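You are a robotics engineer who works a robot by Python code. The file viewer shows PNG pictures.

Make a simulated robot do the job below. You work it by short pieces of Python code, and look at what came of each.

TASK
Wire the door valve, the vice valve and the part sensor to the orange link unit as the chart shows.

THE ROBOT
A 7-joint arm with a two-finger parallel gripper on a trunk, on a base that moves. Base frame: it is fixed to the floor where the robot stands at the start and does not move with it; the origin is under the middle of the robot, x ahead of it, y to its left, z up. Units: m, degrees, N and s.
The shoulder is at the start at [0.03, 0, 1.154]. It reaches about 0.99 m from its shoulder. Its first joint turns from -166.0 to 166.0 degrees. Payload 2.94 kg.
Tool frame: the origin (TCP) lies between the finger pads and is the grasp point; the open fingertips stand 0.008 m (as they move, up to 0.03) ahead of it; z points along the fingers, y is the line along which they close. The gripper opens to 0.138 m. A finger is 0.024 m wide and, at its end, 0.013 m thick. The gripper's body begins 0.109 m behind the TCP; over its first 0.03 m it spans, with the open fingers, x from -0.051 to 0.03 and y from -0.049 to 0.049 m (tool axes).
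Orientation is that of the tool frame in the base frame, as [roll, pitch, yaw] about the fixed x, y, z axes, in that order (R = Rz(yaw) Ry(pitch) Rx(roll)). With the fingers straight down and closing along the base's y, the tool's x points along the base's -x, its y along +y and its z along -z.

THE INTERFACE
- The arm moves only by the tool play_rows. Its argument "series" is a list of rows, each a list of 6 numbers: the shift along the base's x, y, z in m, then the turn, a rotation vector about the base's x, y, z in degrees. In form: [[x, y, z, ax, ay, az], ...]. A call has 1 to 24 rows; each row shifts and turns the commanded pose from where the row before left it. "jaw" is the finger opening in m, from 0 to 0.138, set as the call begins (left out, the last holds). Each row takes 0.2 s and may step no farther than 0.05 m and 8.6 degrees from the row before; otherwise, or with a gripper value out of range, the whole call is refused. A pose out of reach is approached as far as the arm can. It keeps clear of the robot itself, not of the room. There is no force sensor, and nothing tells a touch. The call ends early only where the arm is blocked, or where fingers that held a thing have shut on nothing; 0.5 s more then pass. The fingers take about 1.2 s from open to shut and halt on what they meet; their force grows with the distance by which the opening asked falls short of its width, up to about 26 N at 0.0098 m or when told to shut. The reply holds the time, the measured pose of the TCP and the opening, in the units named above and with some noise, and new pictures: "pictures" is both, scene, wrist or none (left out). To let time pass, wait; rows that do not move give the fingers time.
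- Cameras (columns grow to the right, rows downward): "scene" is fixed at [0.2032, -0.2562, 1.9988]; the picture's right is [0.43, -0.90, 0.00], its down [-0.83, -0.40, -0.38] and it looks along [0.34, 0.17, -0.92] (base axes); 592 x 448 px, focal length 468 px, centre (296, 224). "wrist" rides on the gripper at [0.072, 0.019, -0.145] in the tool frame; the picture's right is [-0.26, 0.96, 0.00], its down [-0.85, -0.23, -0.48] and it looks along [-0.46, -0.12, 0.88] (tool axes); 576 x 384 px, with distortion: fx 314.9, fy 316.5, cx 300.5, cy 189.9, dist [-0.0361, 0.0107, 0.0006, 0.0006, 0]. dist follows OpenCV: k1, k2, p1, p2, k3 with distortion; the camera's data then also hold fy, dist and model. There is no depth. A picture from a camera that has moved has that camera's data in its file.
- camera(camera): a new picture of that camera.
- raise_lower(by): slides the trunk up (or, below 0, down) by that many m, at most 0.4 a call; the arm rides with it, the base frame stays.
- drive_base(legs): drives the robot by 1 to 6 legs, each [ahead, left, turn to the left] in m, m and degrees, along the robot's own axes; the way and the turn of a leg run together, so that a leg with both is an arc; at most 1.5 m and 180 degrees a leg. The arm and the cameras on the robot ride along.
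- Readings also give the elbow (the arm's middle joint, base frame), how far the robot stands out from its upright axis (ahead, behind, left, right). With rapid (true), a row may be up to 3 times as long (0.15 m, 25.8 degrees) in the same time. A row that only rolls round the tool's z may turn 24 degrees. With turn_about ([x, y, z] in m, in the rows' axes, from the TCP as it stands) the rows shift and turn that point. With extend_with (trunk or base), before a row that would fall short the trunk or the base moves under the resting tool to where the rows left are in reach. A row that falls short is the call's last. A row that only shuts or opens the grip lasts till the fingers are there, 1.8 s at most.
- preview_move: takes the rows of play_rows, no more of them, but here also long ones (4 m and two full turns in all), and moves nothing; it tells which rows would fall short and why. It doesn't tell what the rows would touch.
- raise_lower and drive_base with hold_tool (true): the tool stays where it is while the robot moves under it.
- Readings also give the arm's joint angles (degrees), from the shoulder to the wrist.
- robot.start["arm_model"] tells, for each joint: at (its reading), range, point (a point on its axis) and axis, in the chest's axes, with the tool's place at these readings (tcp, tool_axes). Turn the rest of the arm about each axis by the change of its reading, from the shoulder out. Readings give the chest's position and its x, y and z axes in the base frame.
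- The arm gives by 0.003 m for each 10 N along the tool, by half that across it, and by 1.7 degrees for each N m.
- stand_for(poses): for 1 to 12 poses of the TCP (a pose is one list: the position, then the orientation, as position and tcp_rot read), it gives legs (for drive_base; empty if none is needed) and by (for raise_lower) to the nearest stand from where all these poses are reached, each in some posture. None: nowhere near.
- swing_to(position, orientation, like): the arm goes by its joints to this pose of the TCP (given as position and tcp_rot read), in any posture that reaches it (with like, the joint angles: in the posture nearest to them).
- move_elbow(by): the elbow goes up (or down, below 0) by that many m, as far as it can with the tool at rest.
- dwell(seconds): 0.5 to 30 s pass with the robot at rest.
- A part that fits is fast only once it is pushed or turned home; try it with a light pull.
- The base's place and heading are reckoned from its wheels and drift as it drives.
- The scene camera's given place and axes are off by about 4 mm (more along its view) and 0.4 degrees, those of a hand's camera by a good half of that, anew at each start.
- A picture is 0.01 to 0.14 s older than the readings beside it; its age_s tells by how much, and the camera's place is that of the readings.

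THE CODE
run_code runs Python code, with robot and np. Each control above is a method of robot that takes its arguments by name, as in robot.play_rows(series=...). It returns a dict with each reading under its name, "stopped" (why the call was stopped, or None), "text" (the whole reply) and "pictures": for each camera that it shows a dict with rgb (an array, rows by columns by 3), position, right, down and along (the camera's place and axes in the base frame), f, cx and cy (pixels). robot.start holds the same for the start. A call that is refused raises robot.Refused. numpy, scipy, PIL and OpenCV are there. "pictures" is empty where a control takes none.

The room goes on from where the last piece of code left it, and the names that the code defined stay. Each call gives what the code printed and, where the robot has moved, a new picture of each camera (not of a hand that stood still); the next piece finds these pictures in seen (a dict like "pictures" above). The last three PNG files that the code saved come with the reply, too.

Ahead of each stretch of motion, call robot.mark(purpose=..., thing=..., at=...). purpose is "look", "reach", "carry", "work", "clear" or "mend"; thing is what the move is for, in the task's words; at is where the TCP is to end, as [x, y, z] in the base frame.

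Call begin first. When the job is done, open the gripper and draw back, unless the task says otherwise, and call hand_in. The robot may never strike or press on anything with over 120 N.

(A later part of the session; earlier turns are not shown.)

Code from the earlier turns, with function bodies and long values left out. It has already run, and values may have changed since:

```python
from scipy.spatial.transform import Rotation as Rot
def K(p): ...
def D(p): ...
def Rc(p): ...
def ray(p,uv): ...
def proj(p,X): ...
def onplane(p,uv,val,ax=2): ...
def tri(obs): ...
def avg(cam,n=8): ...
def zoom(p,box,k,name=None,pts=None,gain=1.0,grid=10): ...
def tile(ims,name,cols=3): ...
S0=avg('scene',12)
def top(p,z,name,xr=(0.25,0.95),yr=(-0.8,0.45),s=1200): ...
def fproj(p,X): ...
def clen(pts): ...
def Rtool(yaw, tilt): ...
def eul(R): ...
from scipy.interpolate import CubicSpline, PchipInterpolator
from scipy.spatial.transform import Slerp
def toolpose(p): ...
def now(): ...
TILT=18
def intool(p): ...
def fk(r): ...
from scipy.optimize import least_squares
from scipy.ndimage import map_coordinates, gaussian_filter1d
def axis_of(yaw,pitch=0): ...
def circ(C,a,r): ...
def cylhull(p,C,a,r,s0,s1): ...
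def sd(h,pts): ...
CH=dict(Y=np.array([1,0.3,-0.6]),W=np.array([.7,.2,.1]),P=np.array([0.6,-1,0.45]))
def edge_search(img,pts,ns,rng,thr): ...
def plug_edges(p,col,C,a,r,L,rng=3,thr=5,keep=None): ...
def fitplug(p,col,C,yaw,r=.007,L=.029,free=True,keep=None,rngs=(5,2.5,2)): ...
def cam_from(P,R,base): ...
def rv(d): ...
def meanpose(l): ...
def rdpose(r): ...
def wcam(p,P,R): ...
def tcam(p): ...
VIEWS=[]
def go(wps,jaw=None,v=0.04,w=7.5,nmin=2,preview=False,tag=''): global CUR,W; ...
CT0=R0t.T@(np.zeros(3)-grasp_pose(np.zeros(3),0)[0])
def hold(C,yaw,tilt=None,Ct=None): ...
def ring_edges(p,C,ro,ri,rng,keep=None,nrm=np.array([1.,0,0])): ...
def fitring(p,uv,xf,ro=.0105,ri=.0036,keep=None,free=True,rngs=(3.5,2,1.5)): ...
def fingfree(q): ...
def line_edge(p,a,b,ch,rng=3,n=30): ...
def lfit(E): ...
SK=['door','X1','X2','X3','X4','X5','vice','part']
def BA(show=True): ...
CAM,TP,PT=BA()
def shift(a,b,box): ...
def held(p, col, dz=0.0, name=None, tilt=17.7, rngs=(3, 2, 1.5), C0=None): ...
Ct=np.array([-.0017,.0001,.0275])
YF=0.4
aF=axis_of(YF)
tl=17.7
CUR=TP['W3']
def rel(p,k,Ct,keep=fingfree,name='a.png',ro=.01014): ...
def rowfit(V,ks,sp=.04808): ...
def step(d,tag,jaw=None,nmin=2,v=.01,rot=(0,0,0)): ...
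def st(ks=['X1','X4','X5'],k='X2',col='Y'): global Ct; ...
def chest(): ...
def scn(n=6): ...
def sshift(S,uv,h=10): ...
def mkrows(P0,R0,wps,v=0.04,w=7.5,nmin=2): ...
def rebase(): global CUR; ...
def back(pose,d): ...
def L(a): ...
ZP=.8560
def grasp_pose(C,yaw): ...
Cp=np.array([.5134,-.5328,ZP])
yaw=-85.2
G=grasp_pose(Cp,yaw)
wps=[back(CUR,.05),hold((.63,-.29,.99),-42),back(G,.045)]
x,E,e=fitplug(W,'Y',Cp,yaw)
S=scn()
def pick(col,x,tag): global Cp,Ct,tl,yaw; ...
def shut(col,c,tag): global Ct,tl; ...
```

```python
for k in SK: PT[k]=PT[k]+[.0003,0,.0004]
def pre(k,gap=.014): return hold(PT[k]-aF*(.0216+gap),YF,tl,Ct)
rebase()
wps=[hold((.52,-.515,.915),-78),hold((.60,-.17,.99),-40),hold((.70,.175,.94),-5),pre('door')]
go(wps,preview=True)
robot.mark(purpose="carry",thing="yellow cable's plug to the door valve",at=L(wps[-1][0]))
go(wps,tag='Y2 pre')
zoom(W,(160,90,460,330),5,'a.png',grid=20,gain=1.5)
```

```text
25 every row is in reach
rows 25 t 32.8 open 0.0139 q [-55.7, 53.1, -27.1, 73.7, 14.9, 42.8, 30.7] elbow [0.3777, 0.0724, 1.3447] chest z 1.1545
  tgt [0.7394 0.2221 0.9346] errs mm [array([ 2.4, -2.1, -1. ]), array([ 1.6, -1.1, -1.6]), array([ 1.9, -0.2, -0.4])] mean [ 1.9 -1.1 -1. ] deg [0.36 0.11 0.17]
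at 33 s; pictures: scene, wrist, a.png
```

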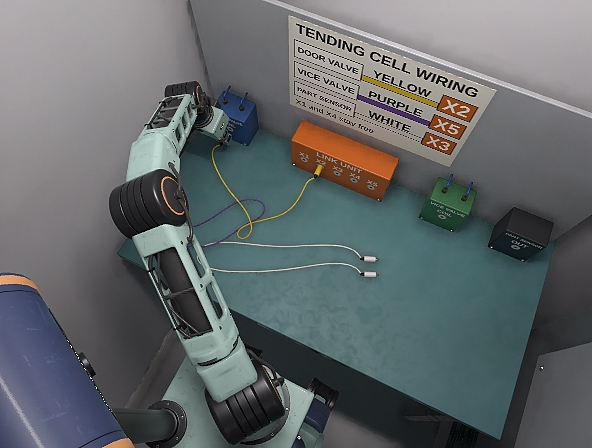

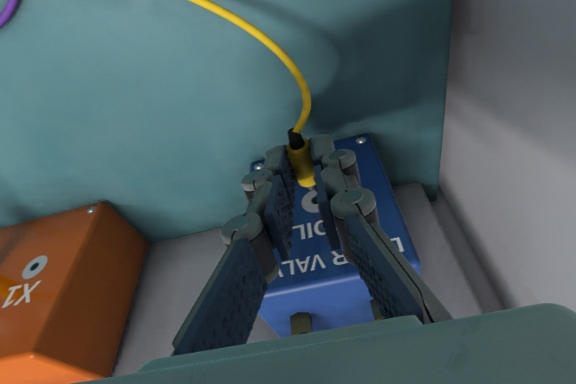

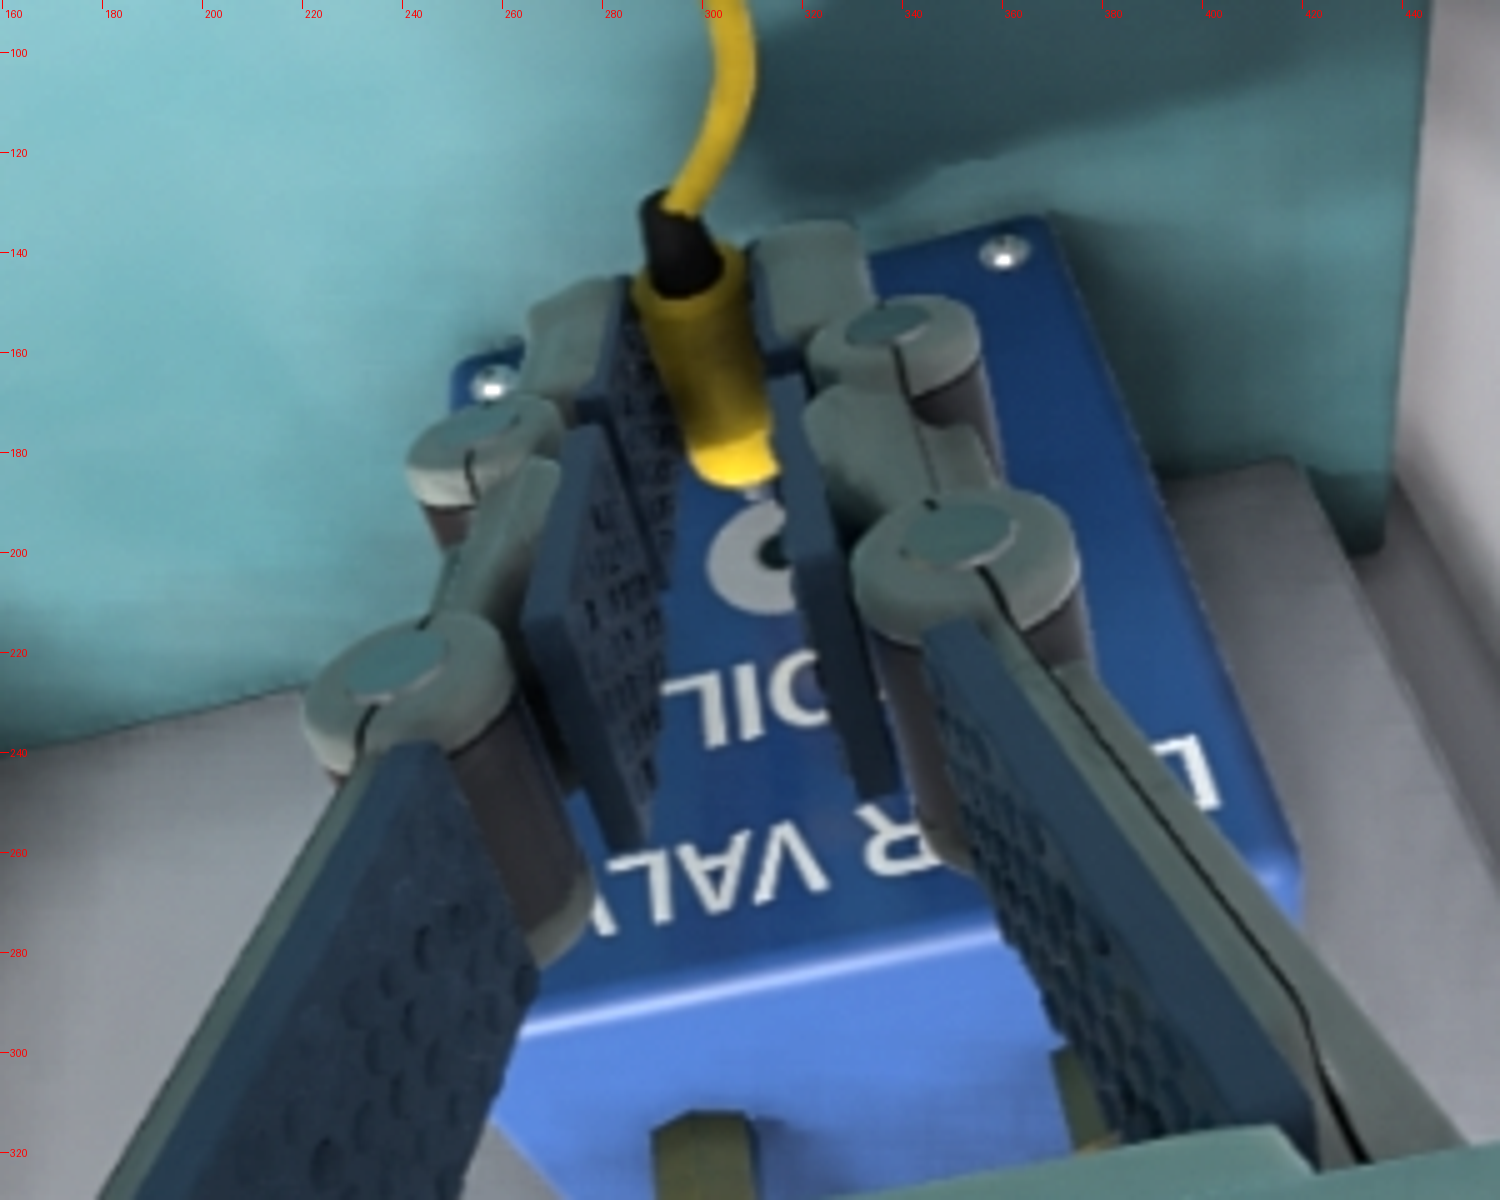

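```python
OFF={k:(PT[k]-PT['X2'])@axis_of(90.35) for k in SK};print(OFF)
def rowfit(V,ks,keeps={},name='b.png'):
    p=wcam(V['W'],V['P'],V['R']);U={};ims=[]
    for k in ks:
        u=fproj(p,PT[k])[0];keep=keeps.get(k)
        if abs(V['P'][1]-PT[k][1])<.01: keep=lambda q:fingfree(q)&(q[:,1]>np.interp(q[:,0],[298,305,307],[185,188,191]))
        C,rr,E,e=fitring(p,u,PT[k][0],keep=keep,ro=.0101,ri=.00324,free=keep is None,rngs=(4,2.5,1.5));U[k]=fproj(p,C)[0]
        print('  ',k,C,rr,len(E),round(e,2));u=U[k].astype(int);ims.append(zoom(p,(u[0]-20,u[1]-20,u[0]+20,u[1]+20),7,pts=E,gain=1.4))
    t=np.array([OFF[k] for k in ks]);t0=t.mean()
    def f(x): return np.r_[(fproj(p,x[:3]/1e3+np.outer(t-t0,axis_of(90+x[3],x[4])))-np.array([U[k] for k in ks])).ravel()/.1,(x[3]-.36)/.08,x[4]/.08]
    o=least_squares(f,np.r_[np.mean([PT[k] for k in ks],0)*1e3,.36,0]);print('   res',np.round(o.fun,1))
    if name: tile(ims,name,len(ims))
    return lambda k:o.x[:3]/1e3+(OFF[k]-t0)*axis_of(90+o.x[3],o.x[4])
def st(ks,k,col,keeps={}):
    V=VIEWS[-1];s=rowfit(V,ks,keeps)(k);ax=V['R']@Rtool(0,tl).T@[1,0,0]
    c,yw=held(W,col,C0=Ct,tilt=tl);d=1e3*(V['P']+V['R']@c+ax*.0216-s);d0=1e3*(V['P']+V['R']@Ct+ax*.0216-s)
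    print('socket',s,'tip-socket',d,'(no slip)',d0,eul(V['R']));chest()
    zoom(W,(265,115,355,230),7,'a.png',gain=1.6);return d
d=st(['door','X1'],'door','Y')
print(shift(VIEWS[-2]['W'],W,(288,140,306,156)))
```

```text
{'door': np.float64(0.2722447527465599), 'X1': np.float64(0.04806807213536958), 'X2': np.float64(0.0), 'X3': np.float64(-0.04807035210695257), 'X4': np.float64(-0.09614087732704195), 'X5': np.float64(-0.14420925199688422), 'vice': np.float64(-0.3384357253455337), 'part': np.float64(-0.5286244349230128)}
   door [0.7854 0.2218 0.9087] [10.1001  3.2399] 41 0.08
   X1 [ 0.7866 -0.0017  0.9089] [10.0659  3.2283] 90 0.09
   res [ 0.  0. -0. -0.  0. -0.]
held [10.865   0.2826 -0.2154  7.0499 27.1   ] z -26.306264790407436 56 0.099
socket [0.7856 0.2218 0.9085] tip-socket [-11.8489  -0.0238  -1.2365] (no slip) [-12.3397   0.004   -1.2354] [ 179.6158   17.9973 -179.5476]
chest [0.1594, -0.1691, 1.1545] [1.0, -0.0054, 0.0001]
(array([ 0.0729, -0.1016]), 0.939)
at 33 s; pictures: b.png, a.png
```

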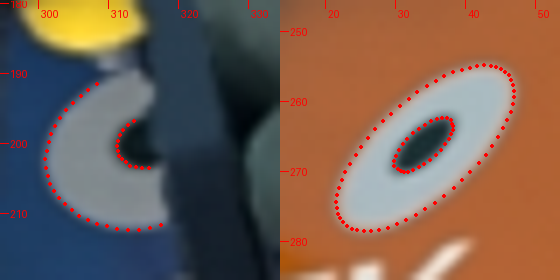

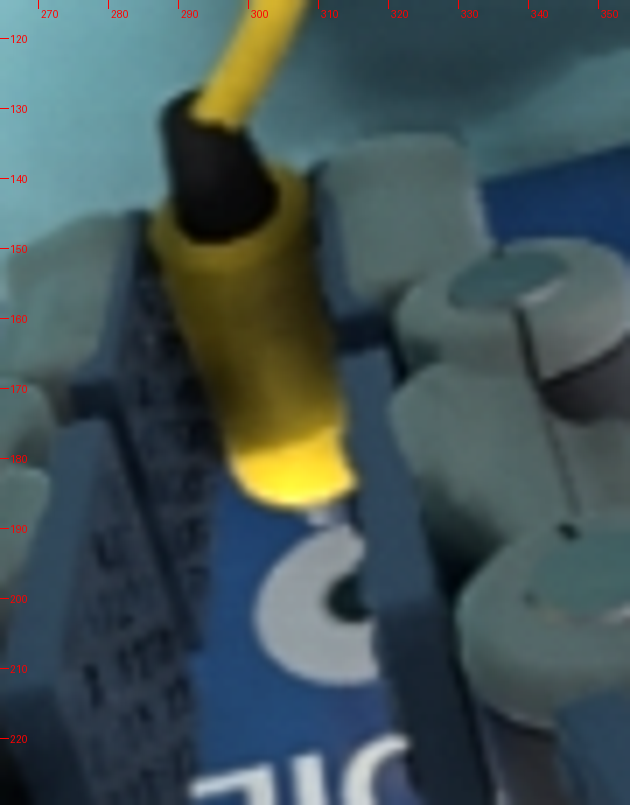

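```python
step((10,.15,.5),'Y2 near',nmin=3);d=st(['door','X1'],'door','Y')
```

```text
rows 3 t 33.7 open 0.0139 q [-54.7, 53.9, -26.9, 72.0, 14.9, 43.3, 30.4] elbow [0.383, 0.0699, 1.343] chest z 1.1545
  tgt [0.7494 0.2222 0.9351] errs mm [array([ 1.8, -1.2, -1.9]), array([ 2.1, -0.9, -1.1]), array([ 1. , -1.3, -0.7])] mean [ 1.6 -1.1 -1.2] deg [ 0.48 -0.23  0.22]
   door [0.7854 0.2224 0.909 ] [10.1001  3.2399] 30 0.09
   X1 [ 0.7866 -0.0004  0.9092] [10.0023  3.2286] 90 0.1
   res [-0. -0.  0.  0. -0.  0.]
held [10.8314  0.2914 -0.181   7.0498 27.1   ] z -26.306264790407436 56 0.107
socket [0.786  0.2223 0.9084] tip-socket [-2.4739 -0.3529 -0.6803] (no slip) [-2.9311 -0.334  -0.682 ] [ 179.4957   18.3404 -179.5345]
chest [0.1594, -0.1691, 1.1545] [1.0, -0.0054, 0.0001]
at 34 s; pictures: scene, wrist, b.png, a.png
```

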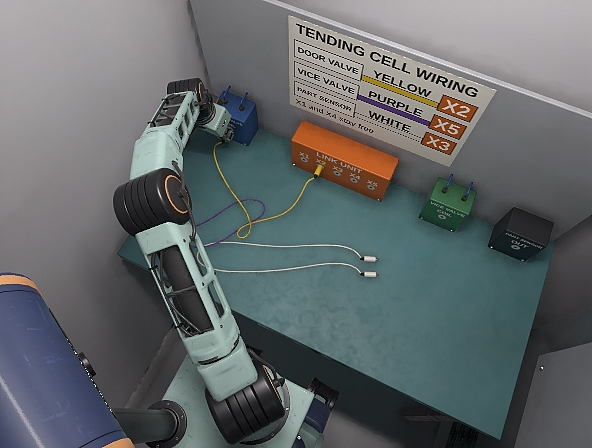

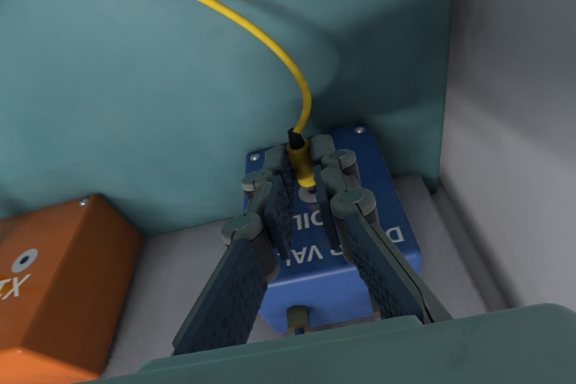

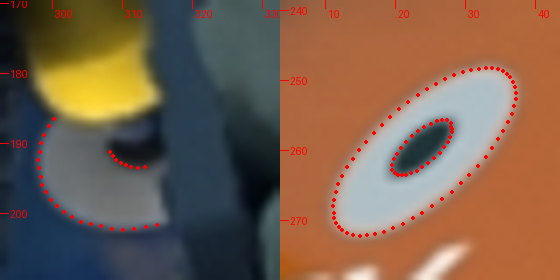

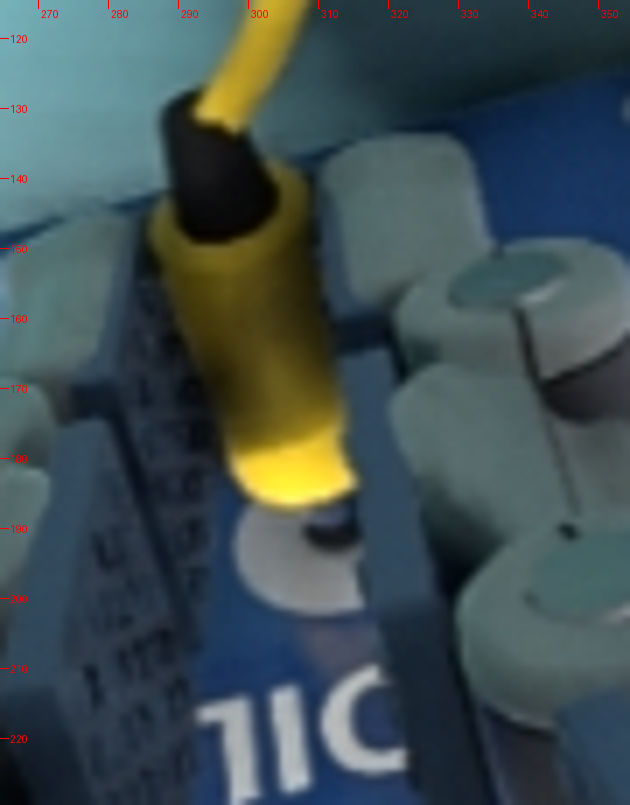

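```python
def steps(ds,tag,v=.004,nmin=3): return go([(CUR[0]+np.array(d)/1e3,CUR[1]) for d in ds],v=v,nmin=nmin,tag=tag)
robot.mark(purpose="work",thing="press the yellow plug into the door valve",at=L(VIEWS[-1]['P']+[.0107,0,0]))
steps([(2,.4,.3),(11,.45,.4)],'Y2 in1')
def ringtop(k,name='b.png'):
    # depth from the free upper arc of the ring, with the socket's height and depth taken from the plug
    V=VIEWS[-1];p=W;ax=V['R']@Rtool(0,tl).T@[1,0,0];c=V['P']+V['R']@Ct;img=p['rgb'].astype(float).min(2)
    best=[]
    for g in np.arange(-1,12,.1):
        C=c+ax*(.0136+g/1e3);q=[fproj(p,circ(C,ax,r_)) for r_ in(.0094,.0108)];ok=(q[0][:,1]>q[0][:,1].mean()+6)&(q[0][:,0]<312)&(q[0][:,0]>298)
        a,b=[map_coordinates(img,[u[ok,1],u[ok,0]],order=1).mean() for u in q];best.append((a-b,g))
    print('nose gap mm (no slip)',round(max(best)[1],1),'contrast',round(max(best)[0],1),'pitch',round(eul(V['R'])[1],2));chest()
    zoom(W,(270,120,345,215),9,name,gain=2.0)
ringtop('door');print('slip px',shift(VIEWS[-2]['W'],W,(288,140,306,156)))
```

```text
rows 6 t 35.0 open 0.0139 q [-53.5, 55.1, -26.5, 69.2, 15.1, 45.4, 30.1] elbow [0.3906, 0.0749, 1.3361] chest z 1.1548
  tgt [0.7604 0.2227 0.9355] errs mm [array([-4.3, -0.5,  0. ]), array([-4.6, -1.2, -1.4]), array([-4.8, -0.8, -0.3])] mean [-4.6 -0.8 -0.5] deg [0.37 0.55 0.13]
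nose gap mm (no slip) 5.6 contrast 34.4 pitch 17.55
chest [0.1581, -0.169, 1.1548] [1.0, -0.0052, 0.0012]
slip px (array([-0.4562, -0.2614]), 0.988)
at 35 s; pictures: scene, wrist, b.png
```

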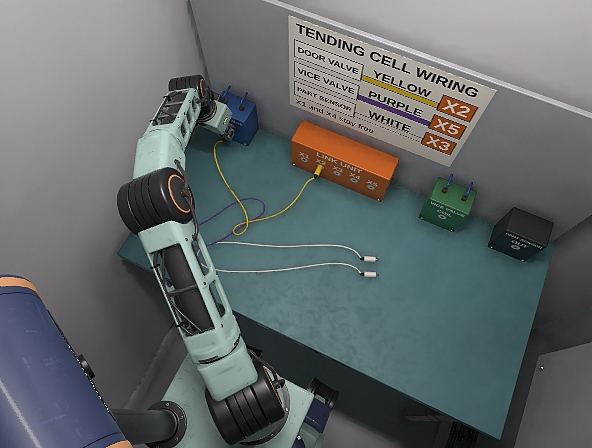

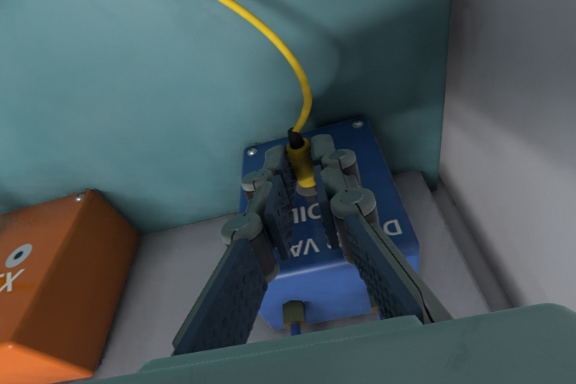

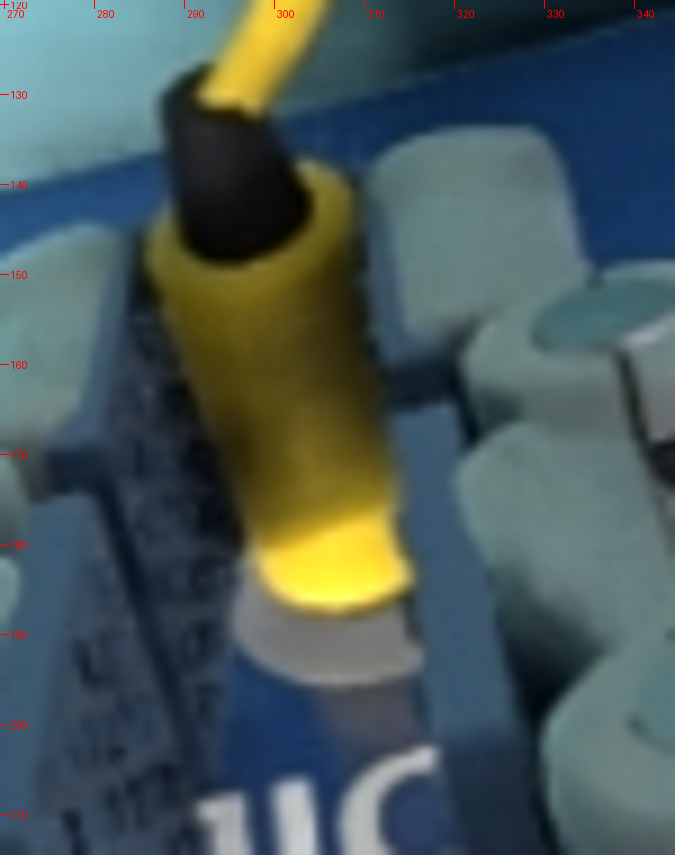

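```python
steps([(9.5,.05,0)],'Y2 in2');ringtop('door');print('slip px',shift(VIEWS[-3]['W'],W,(288,140,306,156)))
```

```text
rows 6 t 36.5 open 0.0139 q [-52.4, 56.1, -26.0, 66.8, 15.3, 47.2, 29.7] elbow [0.3952, 0.0718, 1.3307] chest z 1.1535
  tgt [0.7699 0.2227 0.9355] errs mm [array([-9.6, -1.2, -0.3]), array([-8. , -1.3, -0.2]), array([-9. ,  0.2, -1.2])] mean [-8.9 -0.8 -0.6] deg [0.27 1.25 0.19]
nose gap mm (no slip) 0.9 contrast 24.7 pitch 16.86
chest [0.1585, -0.1691, 1.1535] [1.0, -0.0052, 0.0022]
slip px (array([-0.4128, -0.3217]), 0.986)
at 37 s; pictures: scene, wrist, b.png
```

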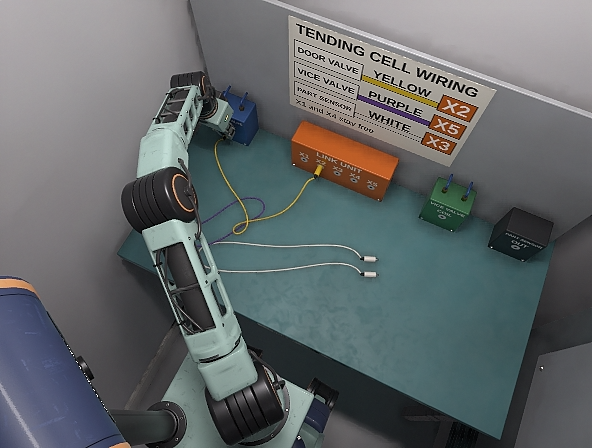

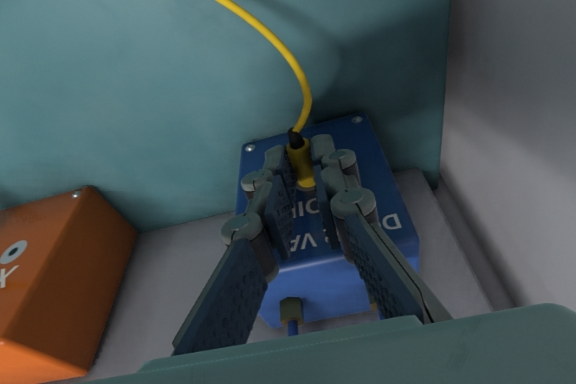

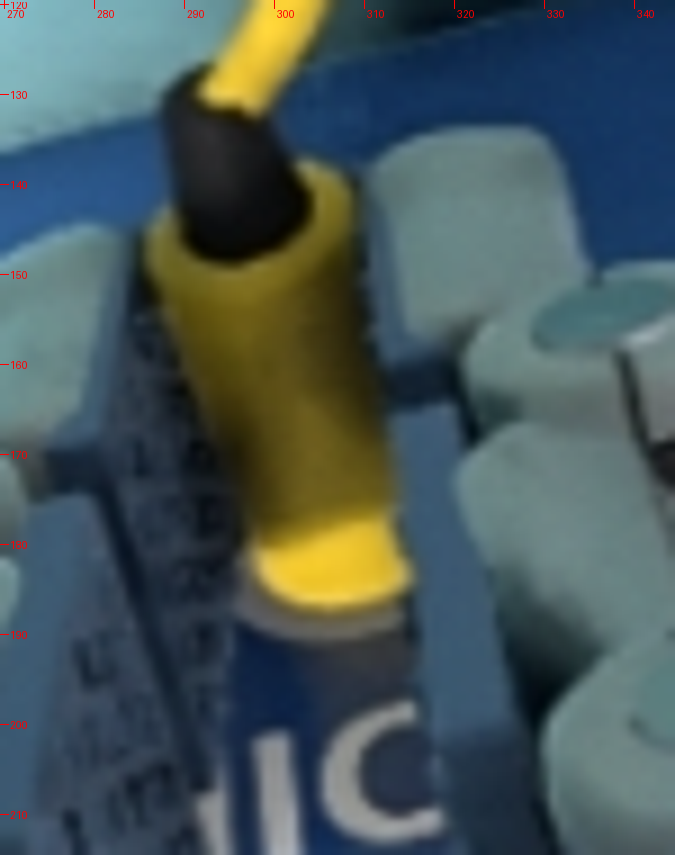

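```python
robot.mark(purpose="work",thing="light pull on the yellow plug in the door valve",at=L(VIEWS[-1]['P']))
steps([(-12.5,-.08,0)],'Y2 pull',v=.007,nmin=4);ringtop('door');print('slip px',shift(VIEWS[-2]['W'],W,(288,140,306,156)),'face px',shift(VIEWS[-2]['W'],W,(295,194,313,220)))
```

```text
rows 4 t 37.6 open 0.0139 q [-53.5, 54.8, -26.4, 69.8, 14.9, 44.2, 30.0] elbow [0.392, 0.0722, 1.3388] chest z 1.1527
  tgt [0.7574 0.2227 0.9355] errs mm [array([ 3.2, -2.1, -0.7]), array([ 2.4,  0.3, -0.7]), array([ 3.5, -1.5, -2.6])] mean [ 3.  -1.1 -1.3] deg [ 0.61 -0.12  0.24]
nose gap mm (no slip) 1.2 contrast 30.1 pitch 18.23
chest [0.1611, -0.1696, 1.1527] [1.0, -0.0057, -0.0004]
slip px (array([-0.0207, -0.0233]), 0.998) face px (array([0.6834, 0.555 ]), 0.989)
at 38 s; pictures: scene, wrist, b.png
```

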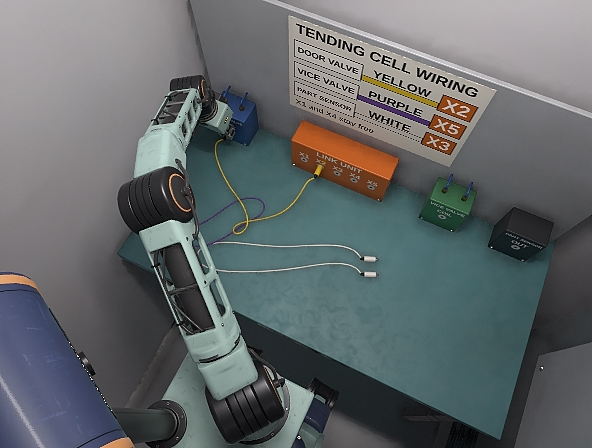

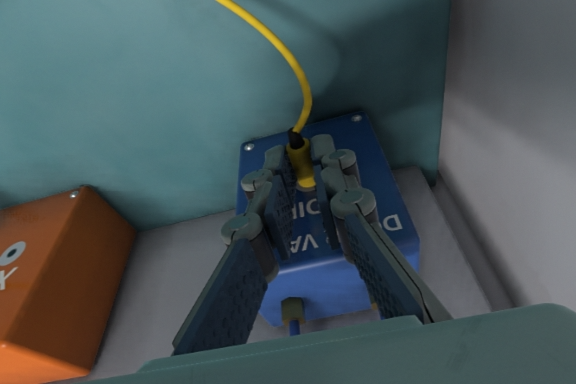

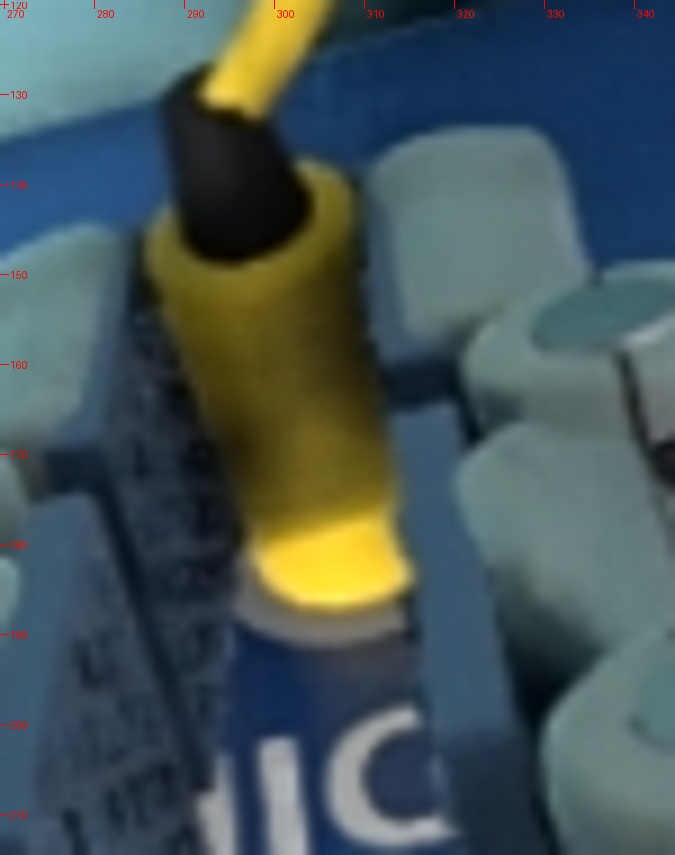

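```python
robot.mark(purpose="clear",thing="yellow plug in the door valve",at=L(back(CUR,.05)[0]))
step((1.5,0,0),'Y2 open',jaw=.028,nmin=2)
zoom(W,(265,115,355,230),7,'a.png',gain=1.8)
S=scn();top(S,.851,'b.png')
for k,uv in dict(Pfar=((174.2,224.8),(163,226.8)),Pnear=((175.4,239),(164,241.2))).items():
    A,B=[onplane(S,u,ZP) for u in uv];print(k,(A+B)/2,np.degrees(np.arctan2(*(B-A)[1::-1])))
```

```text
rows 2 t 38.6 open 0.0283 q [-53.4, 54.9, -26.4, 69.3, 14.8, 44.9, 30.0] elbow [0.392, 0.0722, 1.3388] chest z 1.1528
  tgt [0.7589 0.2227 0.9355] errs mm [array([-0.3, -2.1,  0.4]), array([ 0.6, -1. , -0.6]), array([ 1.5, -1.8, -0.9])] mean [ 0.6 -1.6 -0.4] deg [0.38 0.17 0.28]
Pfar [0.4779 0.2441 0.856 ] 126.94755067628941
Pnear [0.4448 0.2203 0.856 ] 127.6833296805208
at 39 s; pictures: scene, wrist, a.png, b.png
```

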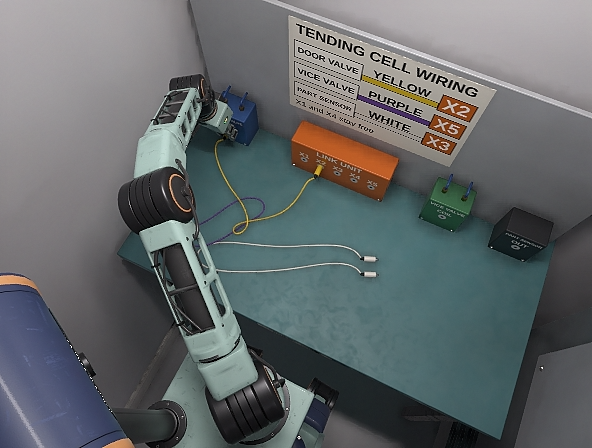

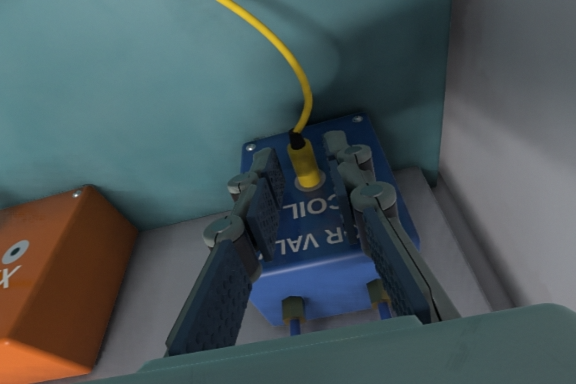

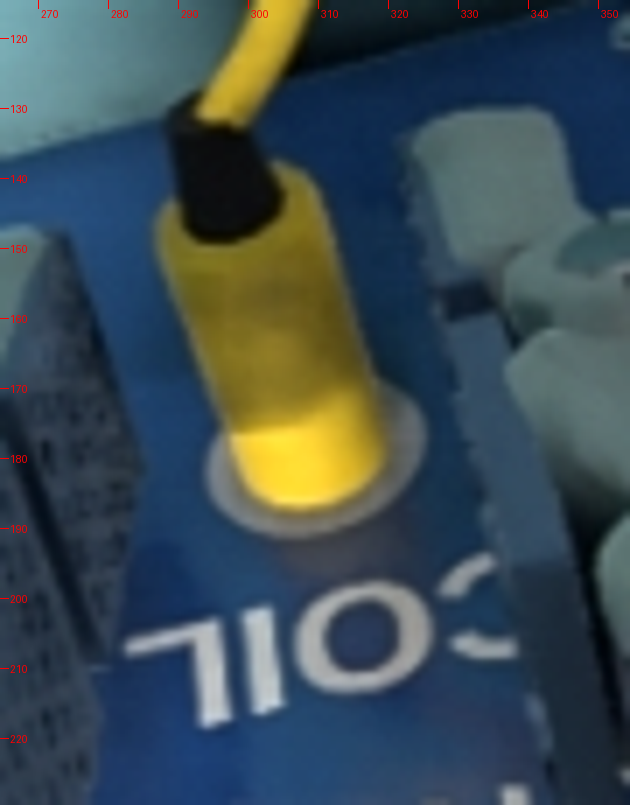

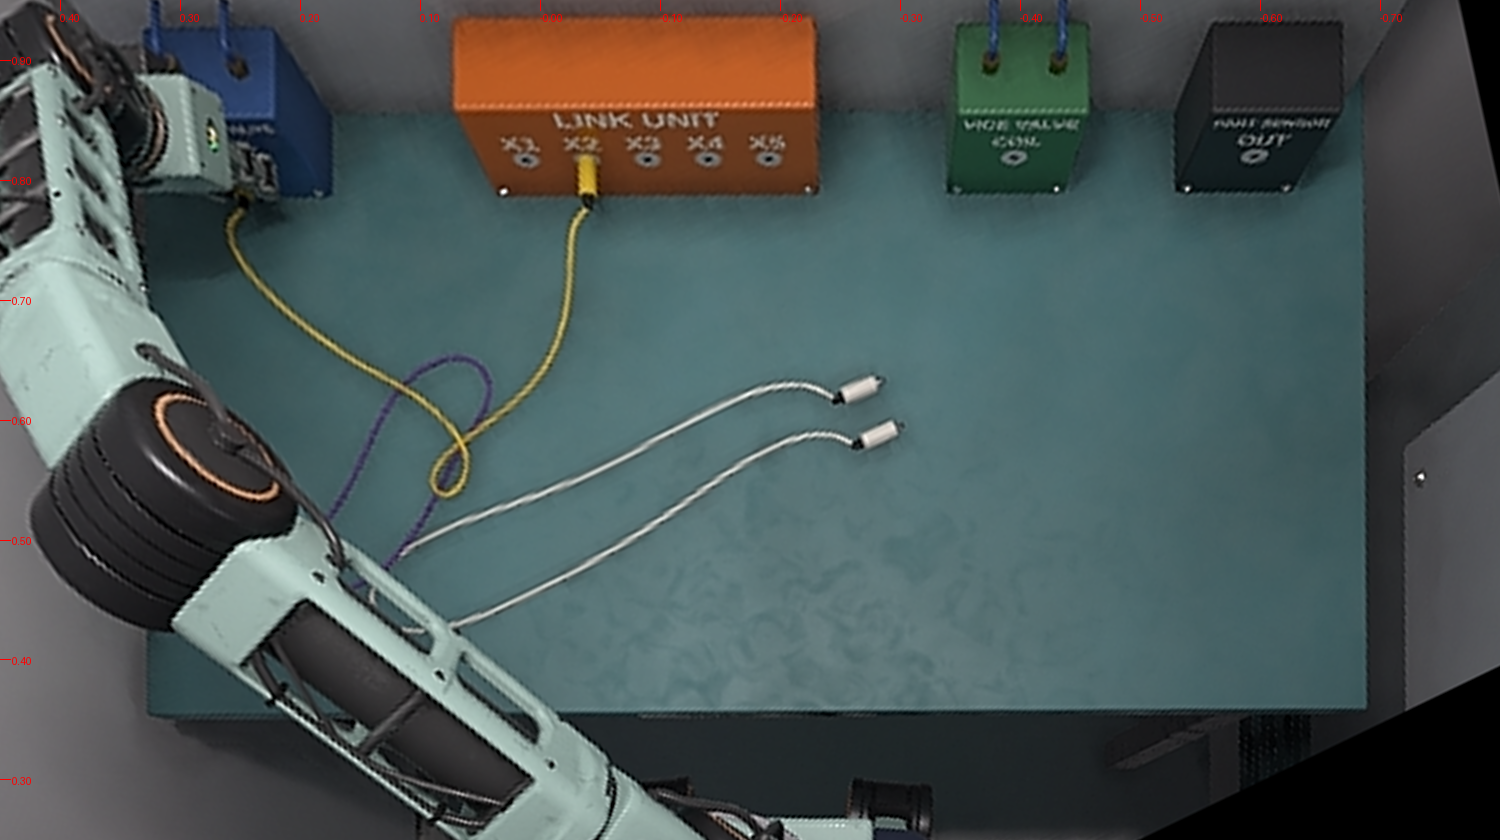

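```python
rebase();Cp=np.array([.4448,.2198,ZP]);yaw=127.5;G=grasp_pose(Cp,yaw)
wps=[back(CUR,.05),hold((.60,.21,.98),62),back(G,.05)]
go(wps,preview=True)
robot.mark(purpose="reach",thing="purple cable's first plug",at=L(G[0]))
go(wps,tag='P1 above')
x,E,e=fitplug(W,'P',Cp,yaw);print(x,e)
zoom(W,(210,80,380,210),7,'a.png',pts=E,gain=1.5)
```

```text
22 every row is in reach
rows 22 t 43.4 open 0.0283 q [-26.7, 30.9, 20.2, 114.4, 13.8, 34.9, -94.8] elbow [0.3756, -0.0676, 1.4464] chest z 1.1529
  tgt [0.4605 0.1994 0.93  ] errs mm [array([0.2, 0.3, 0.6]), array([0.8, 1.2, 0.4]), array([ 0.8, -0.6, -0.9])] mean [0.6 0.3 0.1] deg [ 0.16  0.01 -0.18]
[442.9521 219.0515 120.2292   6.9011  27.1604] 0.06067714502239596
at 43 s; pictures: scene, wrist, a.png
```

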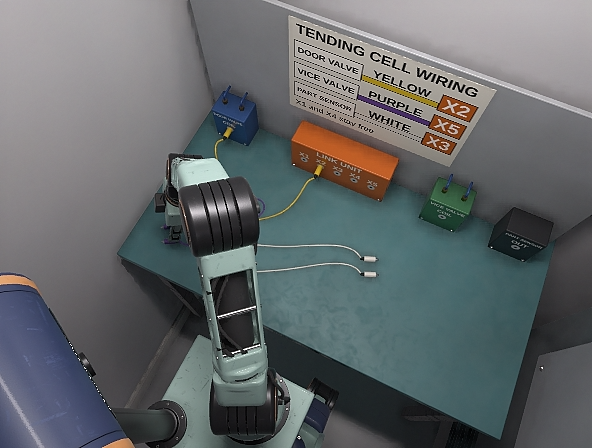

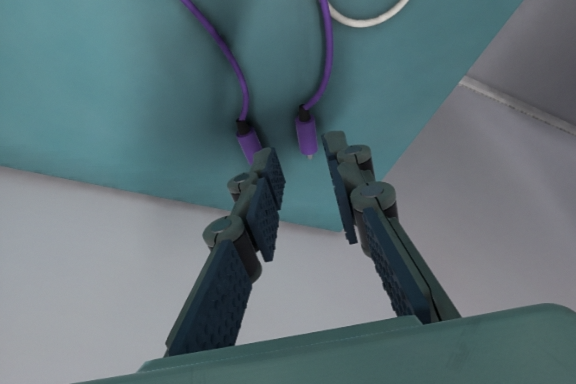

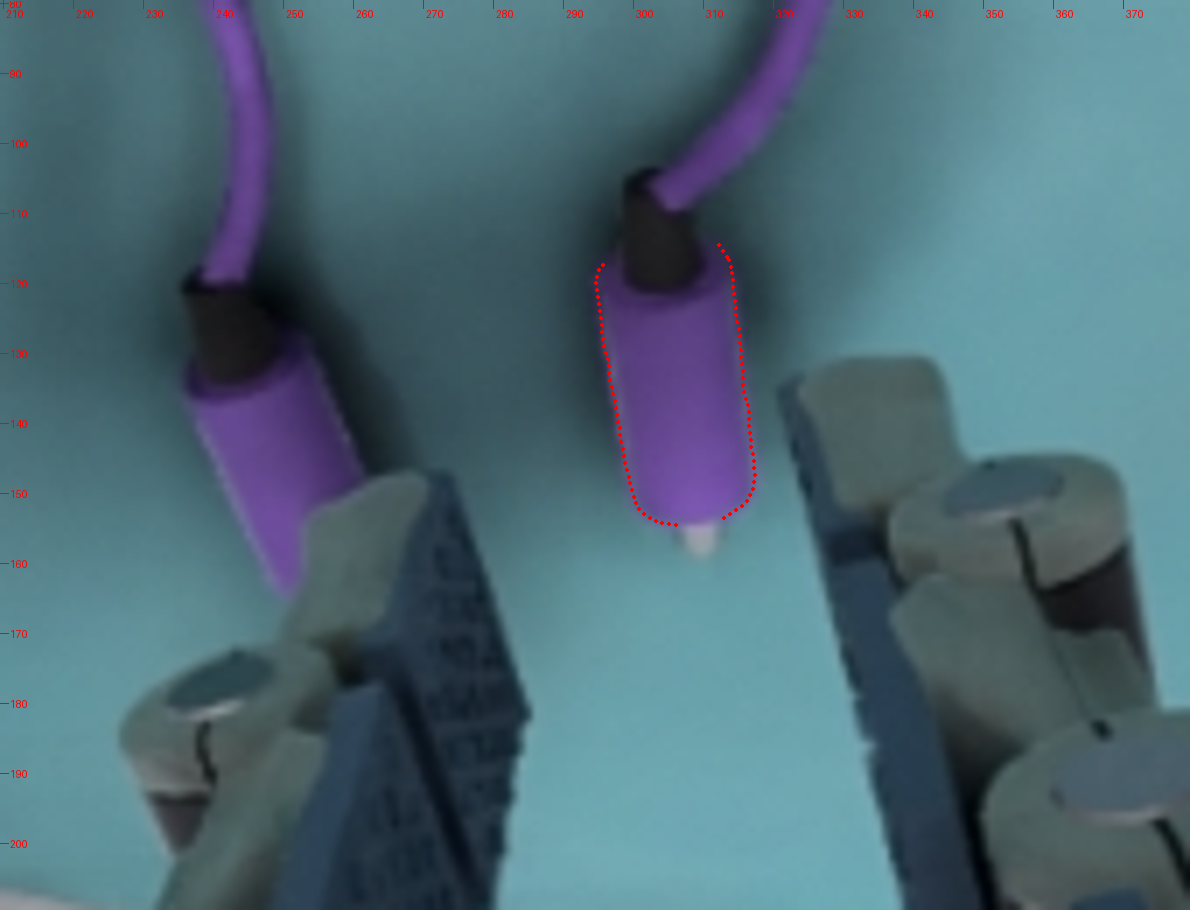

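```python
rebase();pick('P',x,'P1')
```

```text
rows 6 t 44.9 open 0.0278 q [-29.8, 36.1, 19.2, 116.8, 15.5, 24.9, -89.5] elbow [0.3946, -0.0421, 1.4277] chest z 1.153
  tgt [0.4481 0.2102 0.8824] errs mm [array([-0.4, -0.8, -0.4]), array([ 0.1,  0.2, -0.5]), array([ 0.4, -0.2, -1.2])] mean [ 0.  -0.3 -0.7] deg [0.06 0.19 0.11]
[443.3166 217.8886 119.9417   6.9238  28.9917] 0.10978967508395954 off [ 0.7414  0.1069 -0.9822]
rows 1 t 45.6 open 0.0142 q [-29.8, 36.1, 19.2, 116.9, 15.5, 24.9, -89.5] elbow [0.3946, -0.0421, 1.4277] chest z 1.1529
  tgt [0.4481 0.2102 0.8824] errs mm [array([-0.4, -0.7, -0.4]), array([ 0.1,  0.3, -0.5]), array([-0.4, -0.7, -1.7])] mean [-0.2 -0.4 -0.9] deg [0.04 0.2  0.11]
held [10.122  -0.1827  2.4674  7.05   27.1   ] z -25.620173340832 15 0.025
Ct [-0.0016 -0.0002  0.0275] tilt 18.143810127538842
at 46 s; pictures: scene, wrist, b.png, a.png
```

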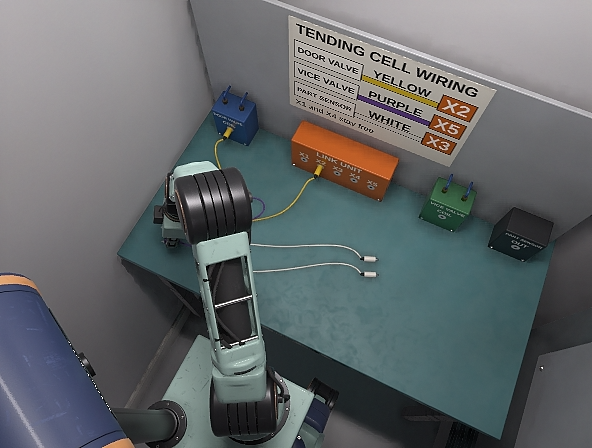

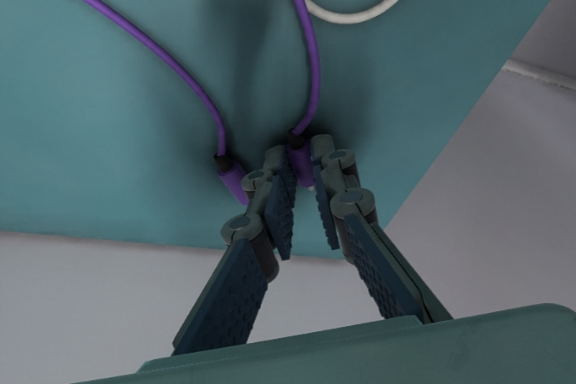

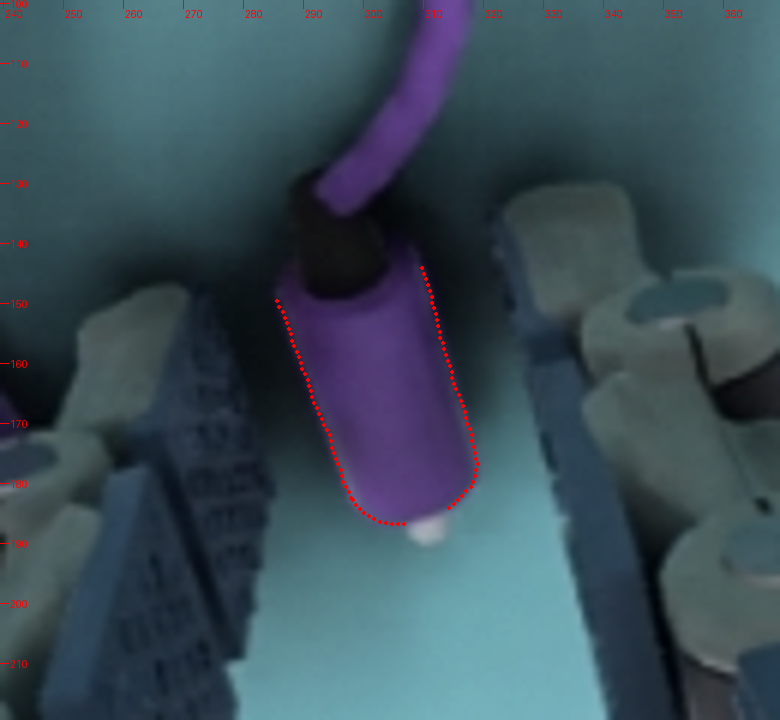

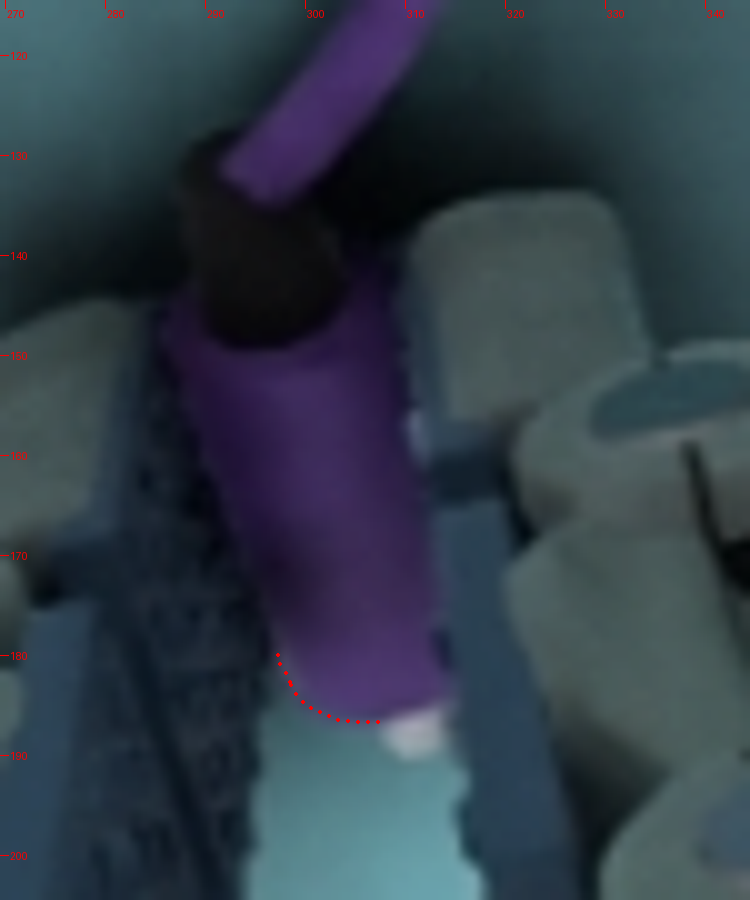

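```python
CH['P']=np.array([0.6,-1,0.45])*3;Ct[1]=.0001
rebase()
wps=[hold((.445,.20,.91),112),hold((.47,.02,.93),62),hold((.60,-.15,.93),18),pre('X5')]
go(wps,preview=True)
robot.mark(purpose="carry",thing="purple cable's plug to link unit X5",at=L(wps[-1][0]))
go(wps,tag='P1 pre')
S=scn();top(S,.851,'c.png')
for k in SK: print(k,fproj(W,PT[k]))
```

```text
21 would fall short: row 10, 11 (row 10: joint 4 at its end (1 is at the shoulder); short by 0.01 m and 3.0 degrees; another posture of the arm reaches the last pose; with extend_with the robot looks for a place from which the rows are in reach)
rows 21 t 48.2 open 0.0142 q [-13.4, 5.3, 11.7, 146.7, 35.0, 16.8, -70.1] elbow [0.2506, -0.1475, 1.5099] chest z 1.1529
  tgt [ 0.742  -0.1941  0.9338] errs mm [array([-273.9,  206. ,   24.8]), array([-275. ,  206.6,   24.7]), array([-274.3,  205.5,   22.8])] mean [-274.4  206.    24.1] deg [-0.34  0.34 61.66]
door [[236.1766 343.8261]]
X1 [[ 71.2359 299.8268]]
X2 [[ 19.4141 285.7631]]
X3 [[-42.116  269.2613]]
X4 [[-118.071   249.7595]]
X5 [[-219.887   226.2132]]
vice [[-5973.6575  -634.63  ]]
part [[-9.6328e+09 -2.3867e+09]]
at 48 s; pictures: scene, wrist, c.png
```

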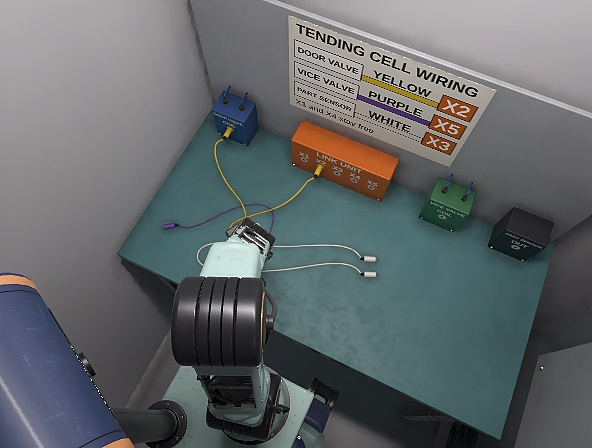

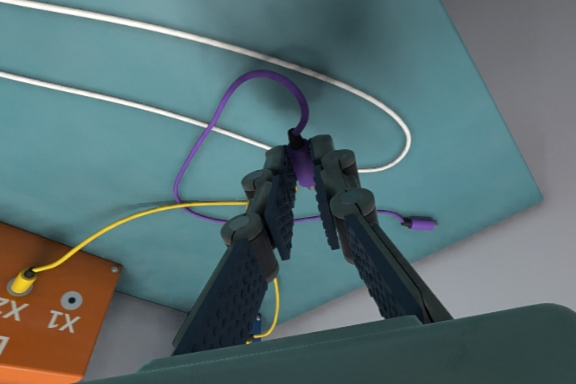

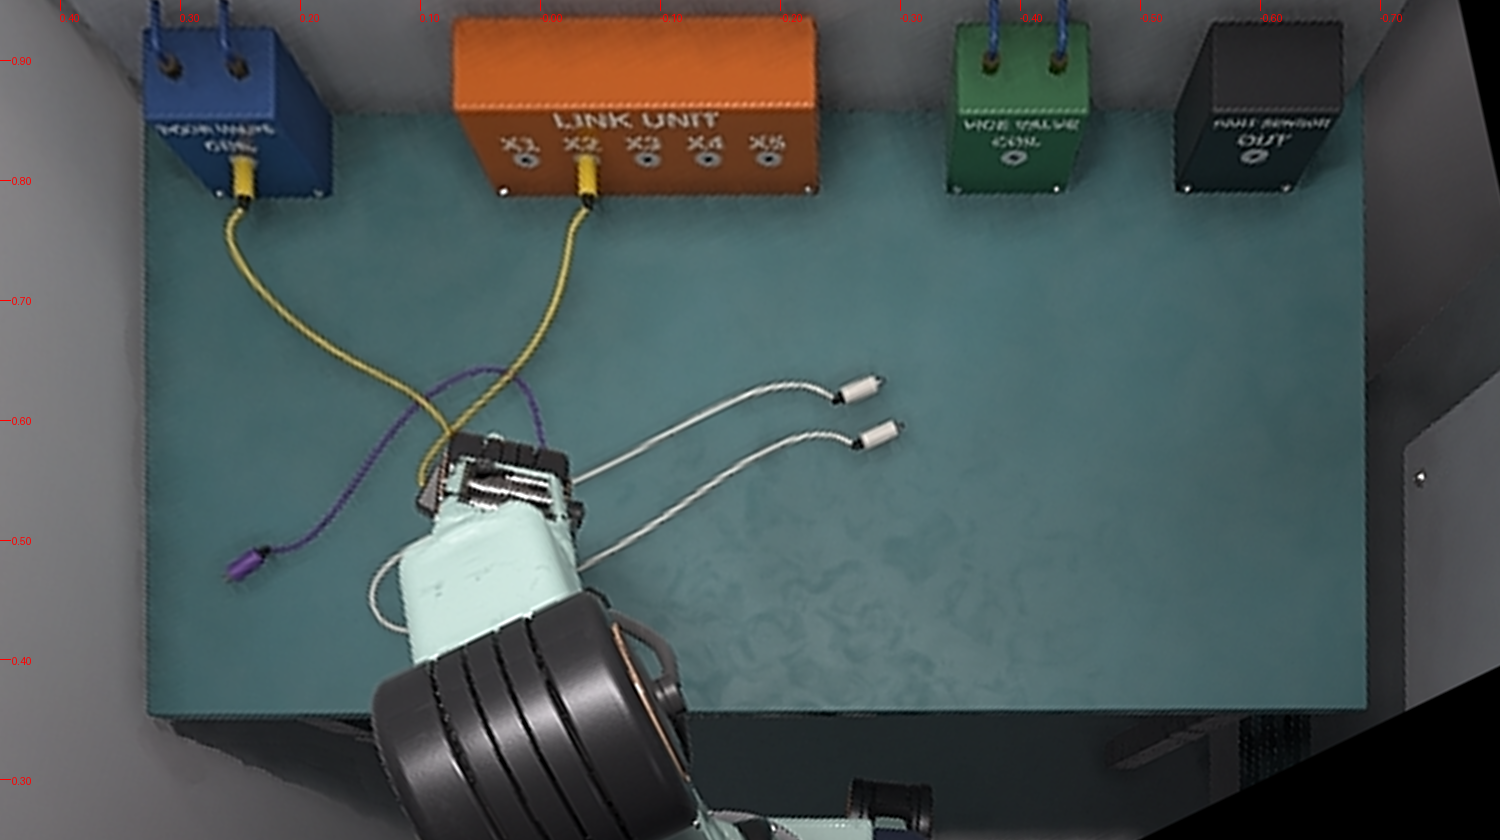

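```python
def safe(wps,**kw):
    rows=mkrows(*CUR,wps);t=robot.preview_move(series=rows[:24])['text'];print(len(rows),t)
    if 'every row is in reach' not in t: raise RuntimeError('not run')
    return go(wps,**kw)
rebase()
wps=[hold((.62,-.125,.94),24),pre('X5')]
robot.mark(purpose="carry",thing="purple cable's plug to link unit X5",at=L(wps[-1][0]))
safe(wps,tag='P1 pre')
S=scn();top(S,.851,'c.png')
for k in SK: print(k,fproj(W,PT[k]))
```

```text
12 every row is in reach
rows 12 t 51.1 open 0.0142 q [-12.3, 33.3, -18.7, 109.3, 28.4, 22.9, -27.3] elbow [0.4097, -0.1339, 1.4375] chest z 1.1544
  tgt [ 0.742  -0.1941  0.9338] errs mm [array([-1.7, -0.3, -0.9]), array([-2.7,  1.7, -1.3]), array([-2.7,  0. , -2.2])] mean [-2.4  0.5 -1.5] deg [-0.25 -0.07 -0.06]
door [[1349.4802  -23.8585]]
X1 [[621.0191 134.9412]]
X2 [[539.4407 153.5875]]
X3 [[461.736  171.3837]]
X4 [[387.2983 188.4189]]
X5 [[316.3942 204.6136]]
vice [[ 71.7758 260.1442]]
part [[-116.6554  303.3786]]
at 52 s; pictures: scene, wrist, c.png
```

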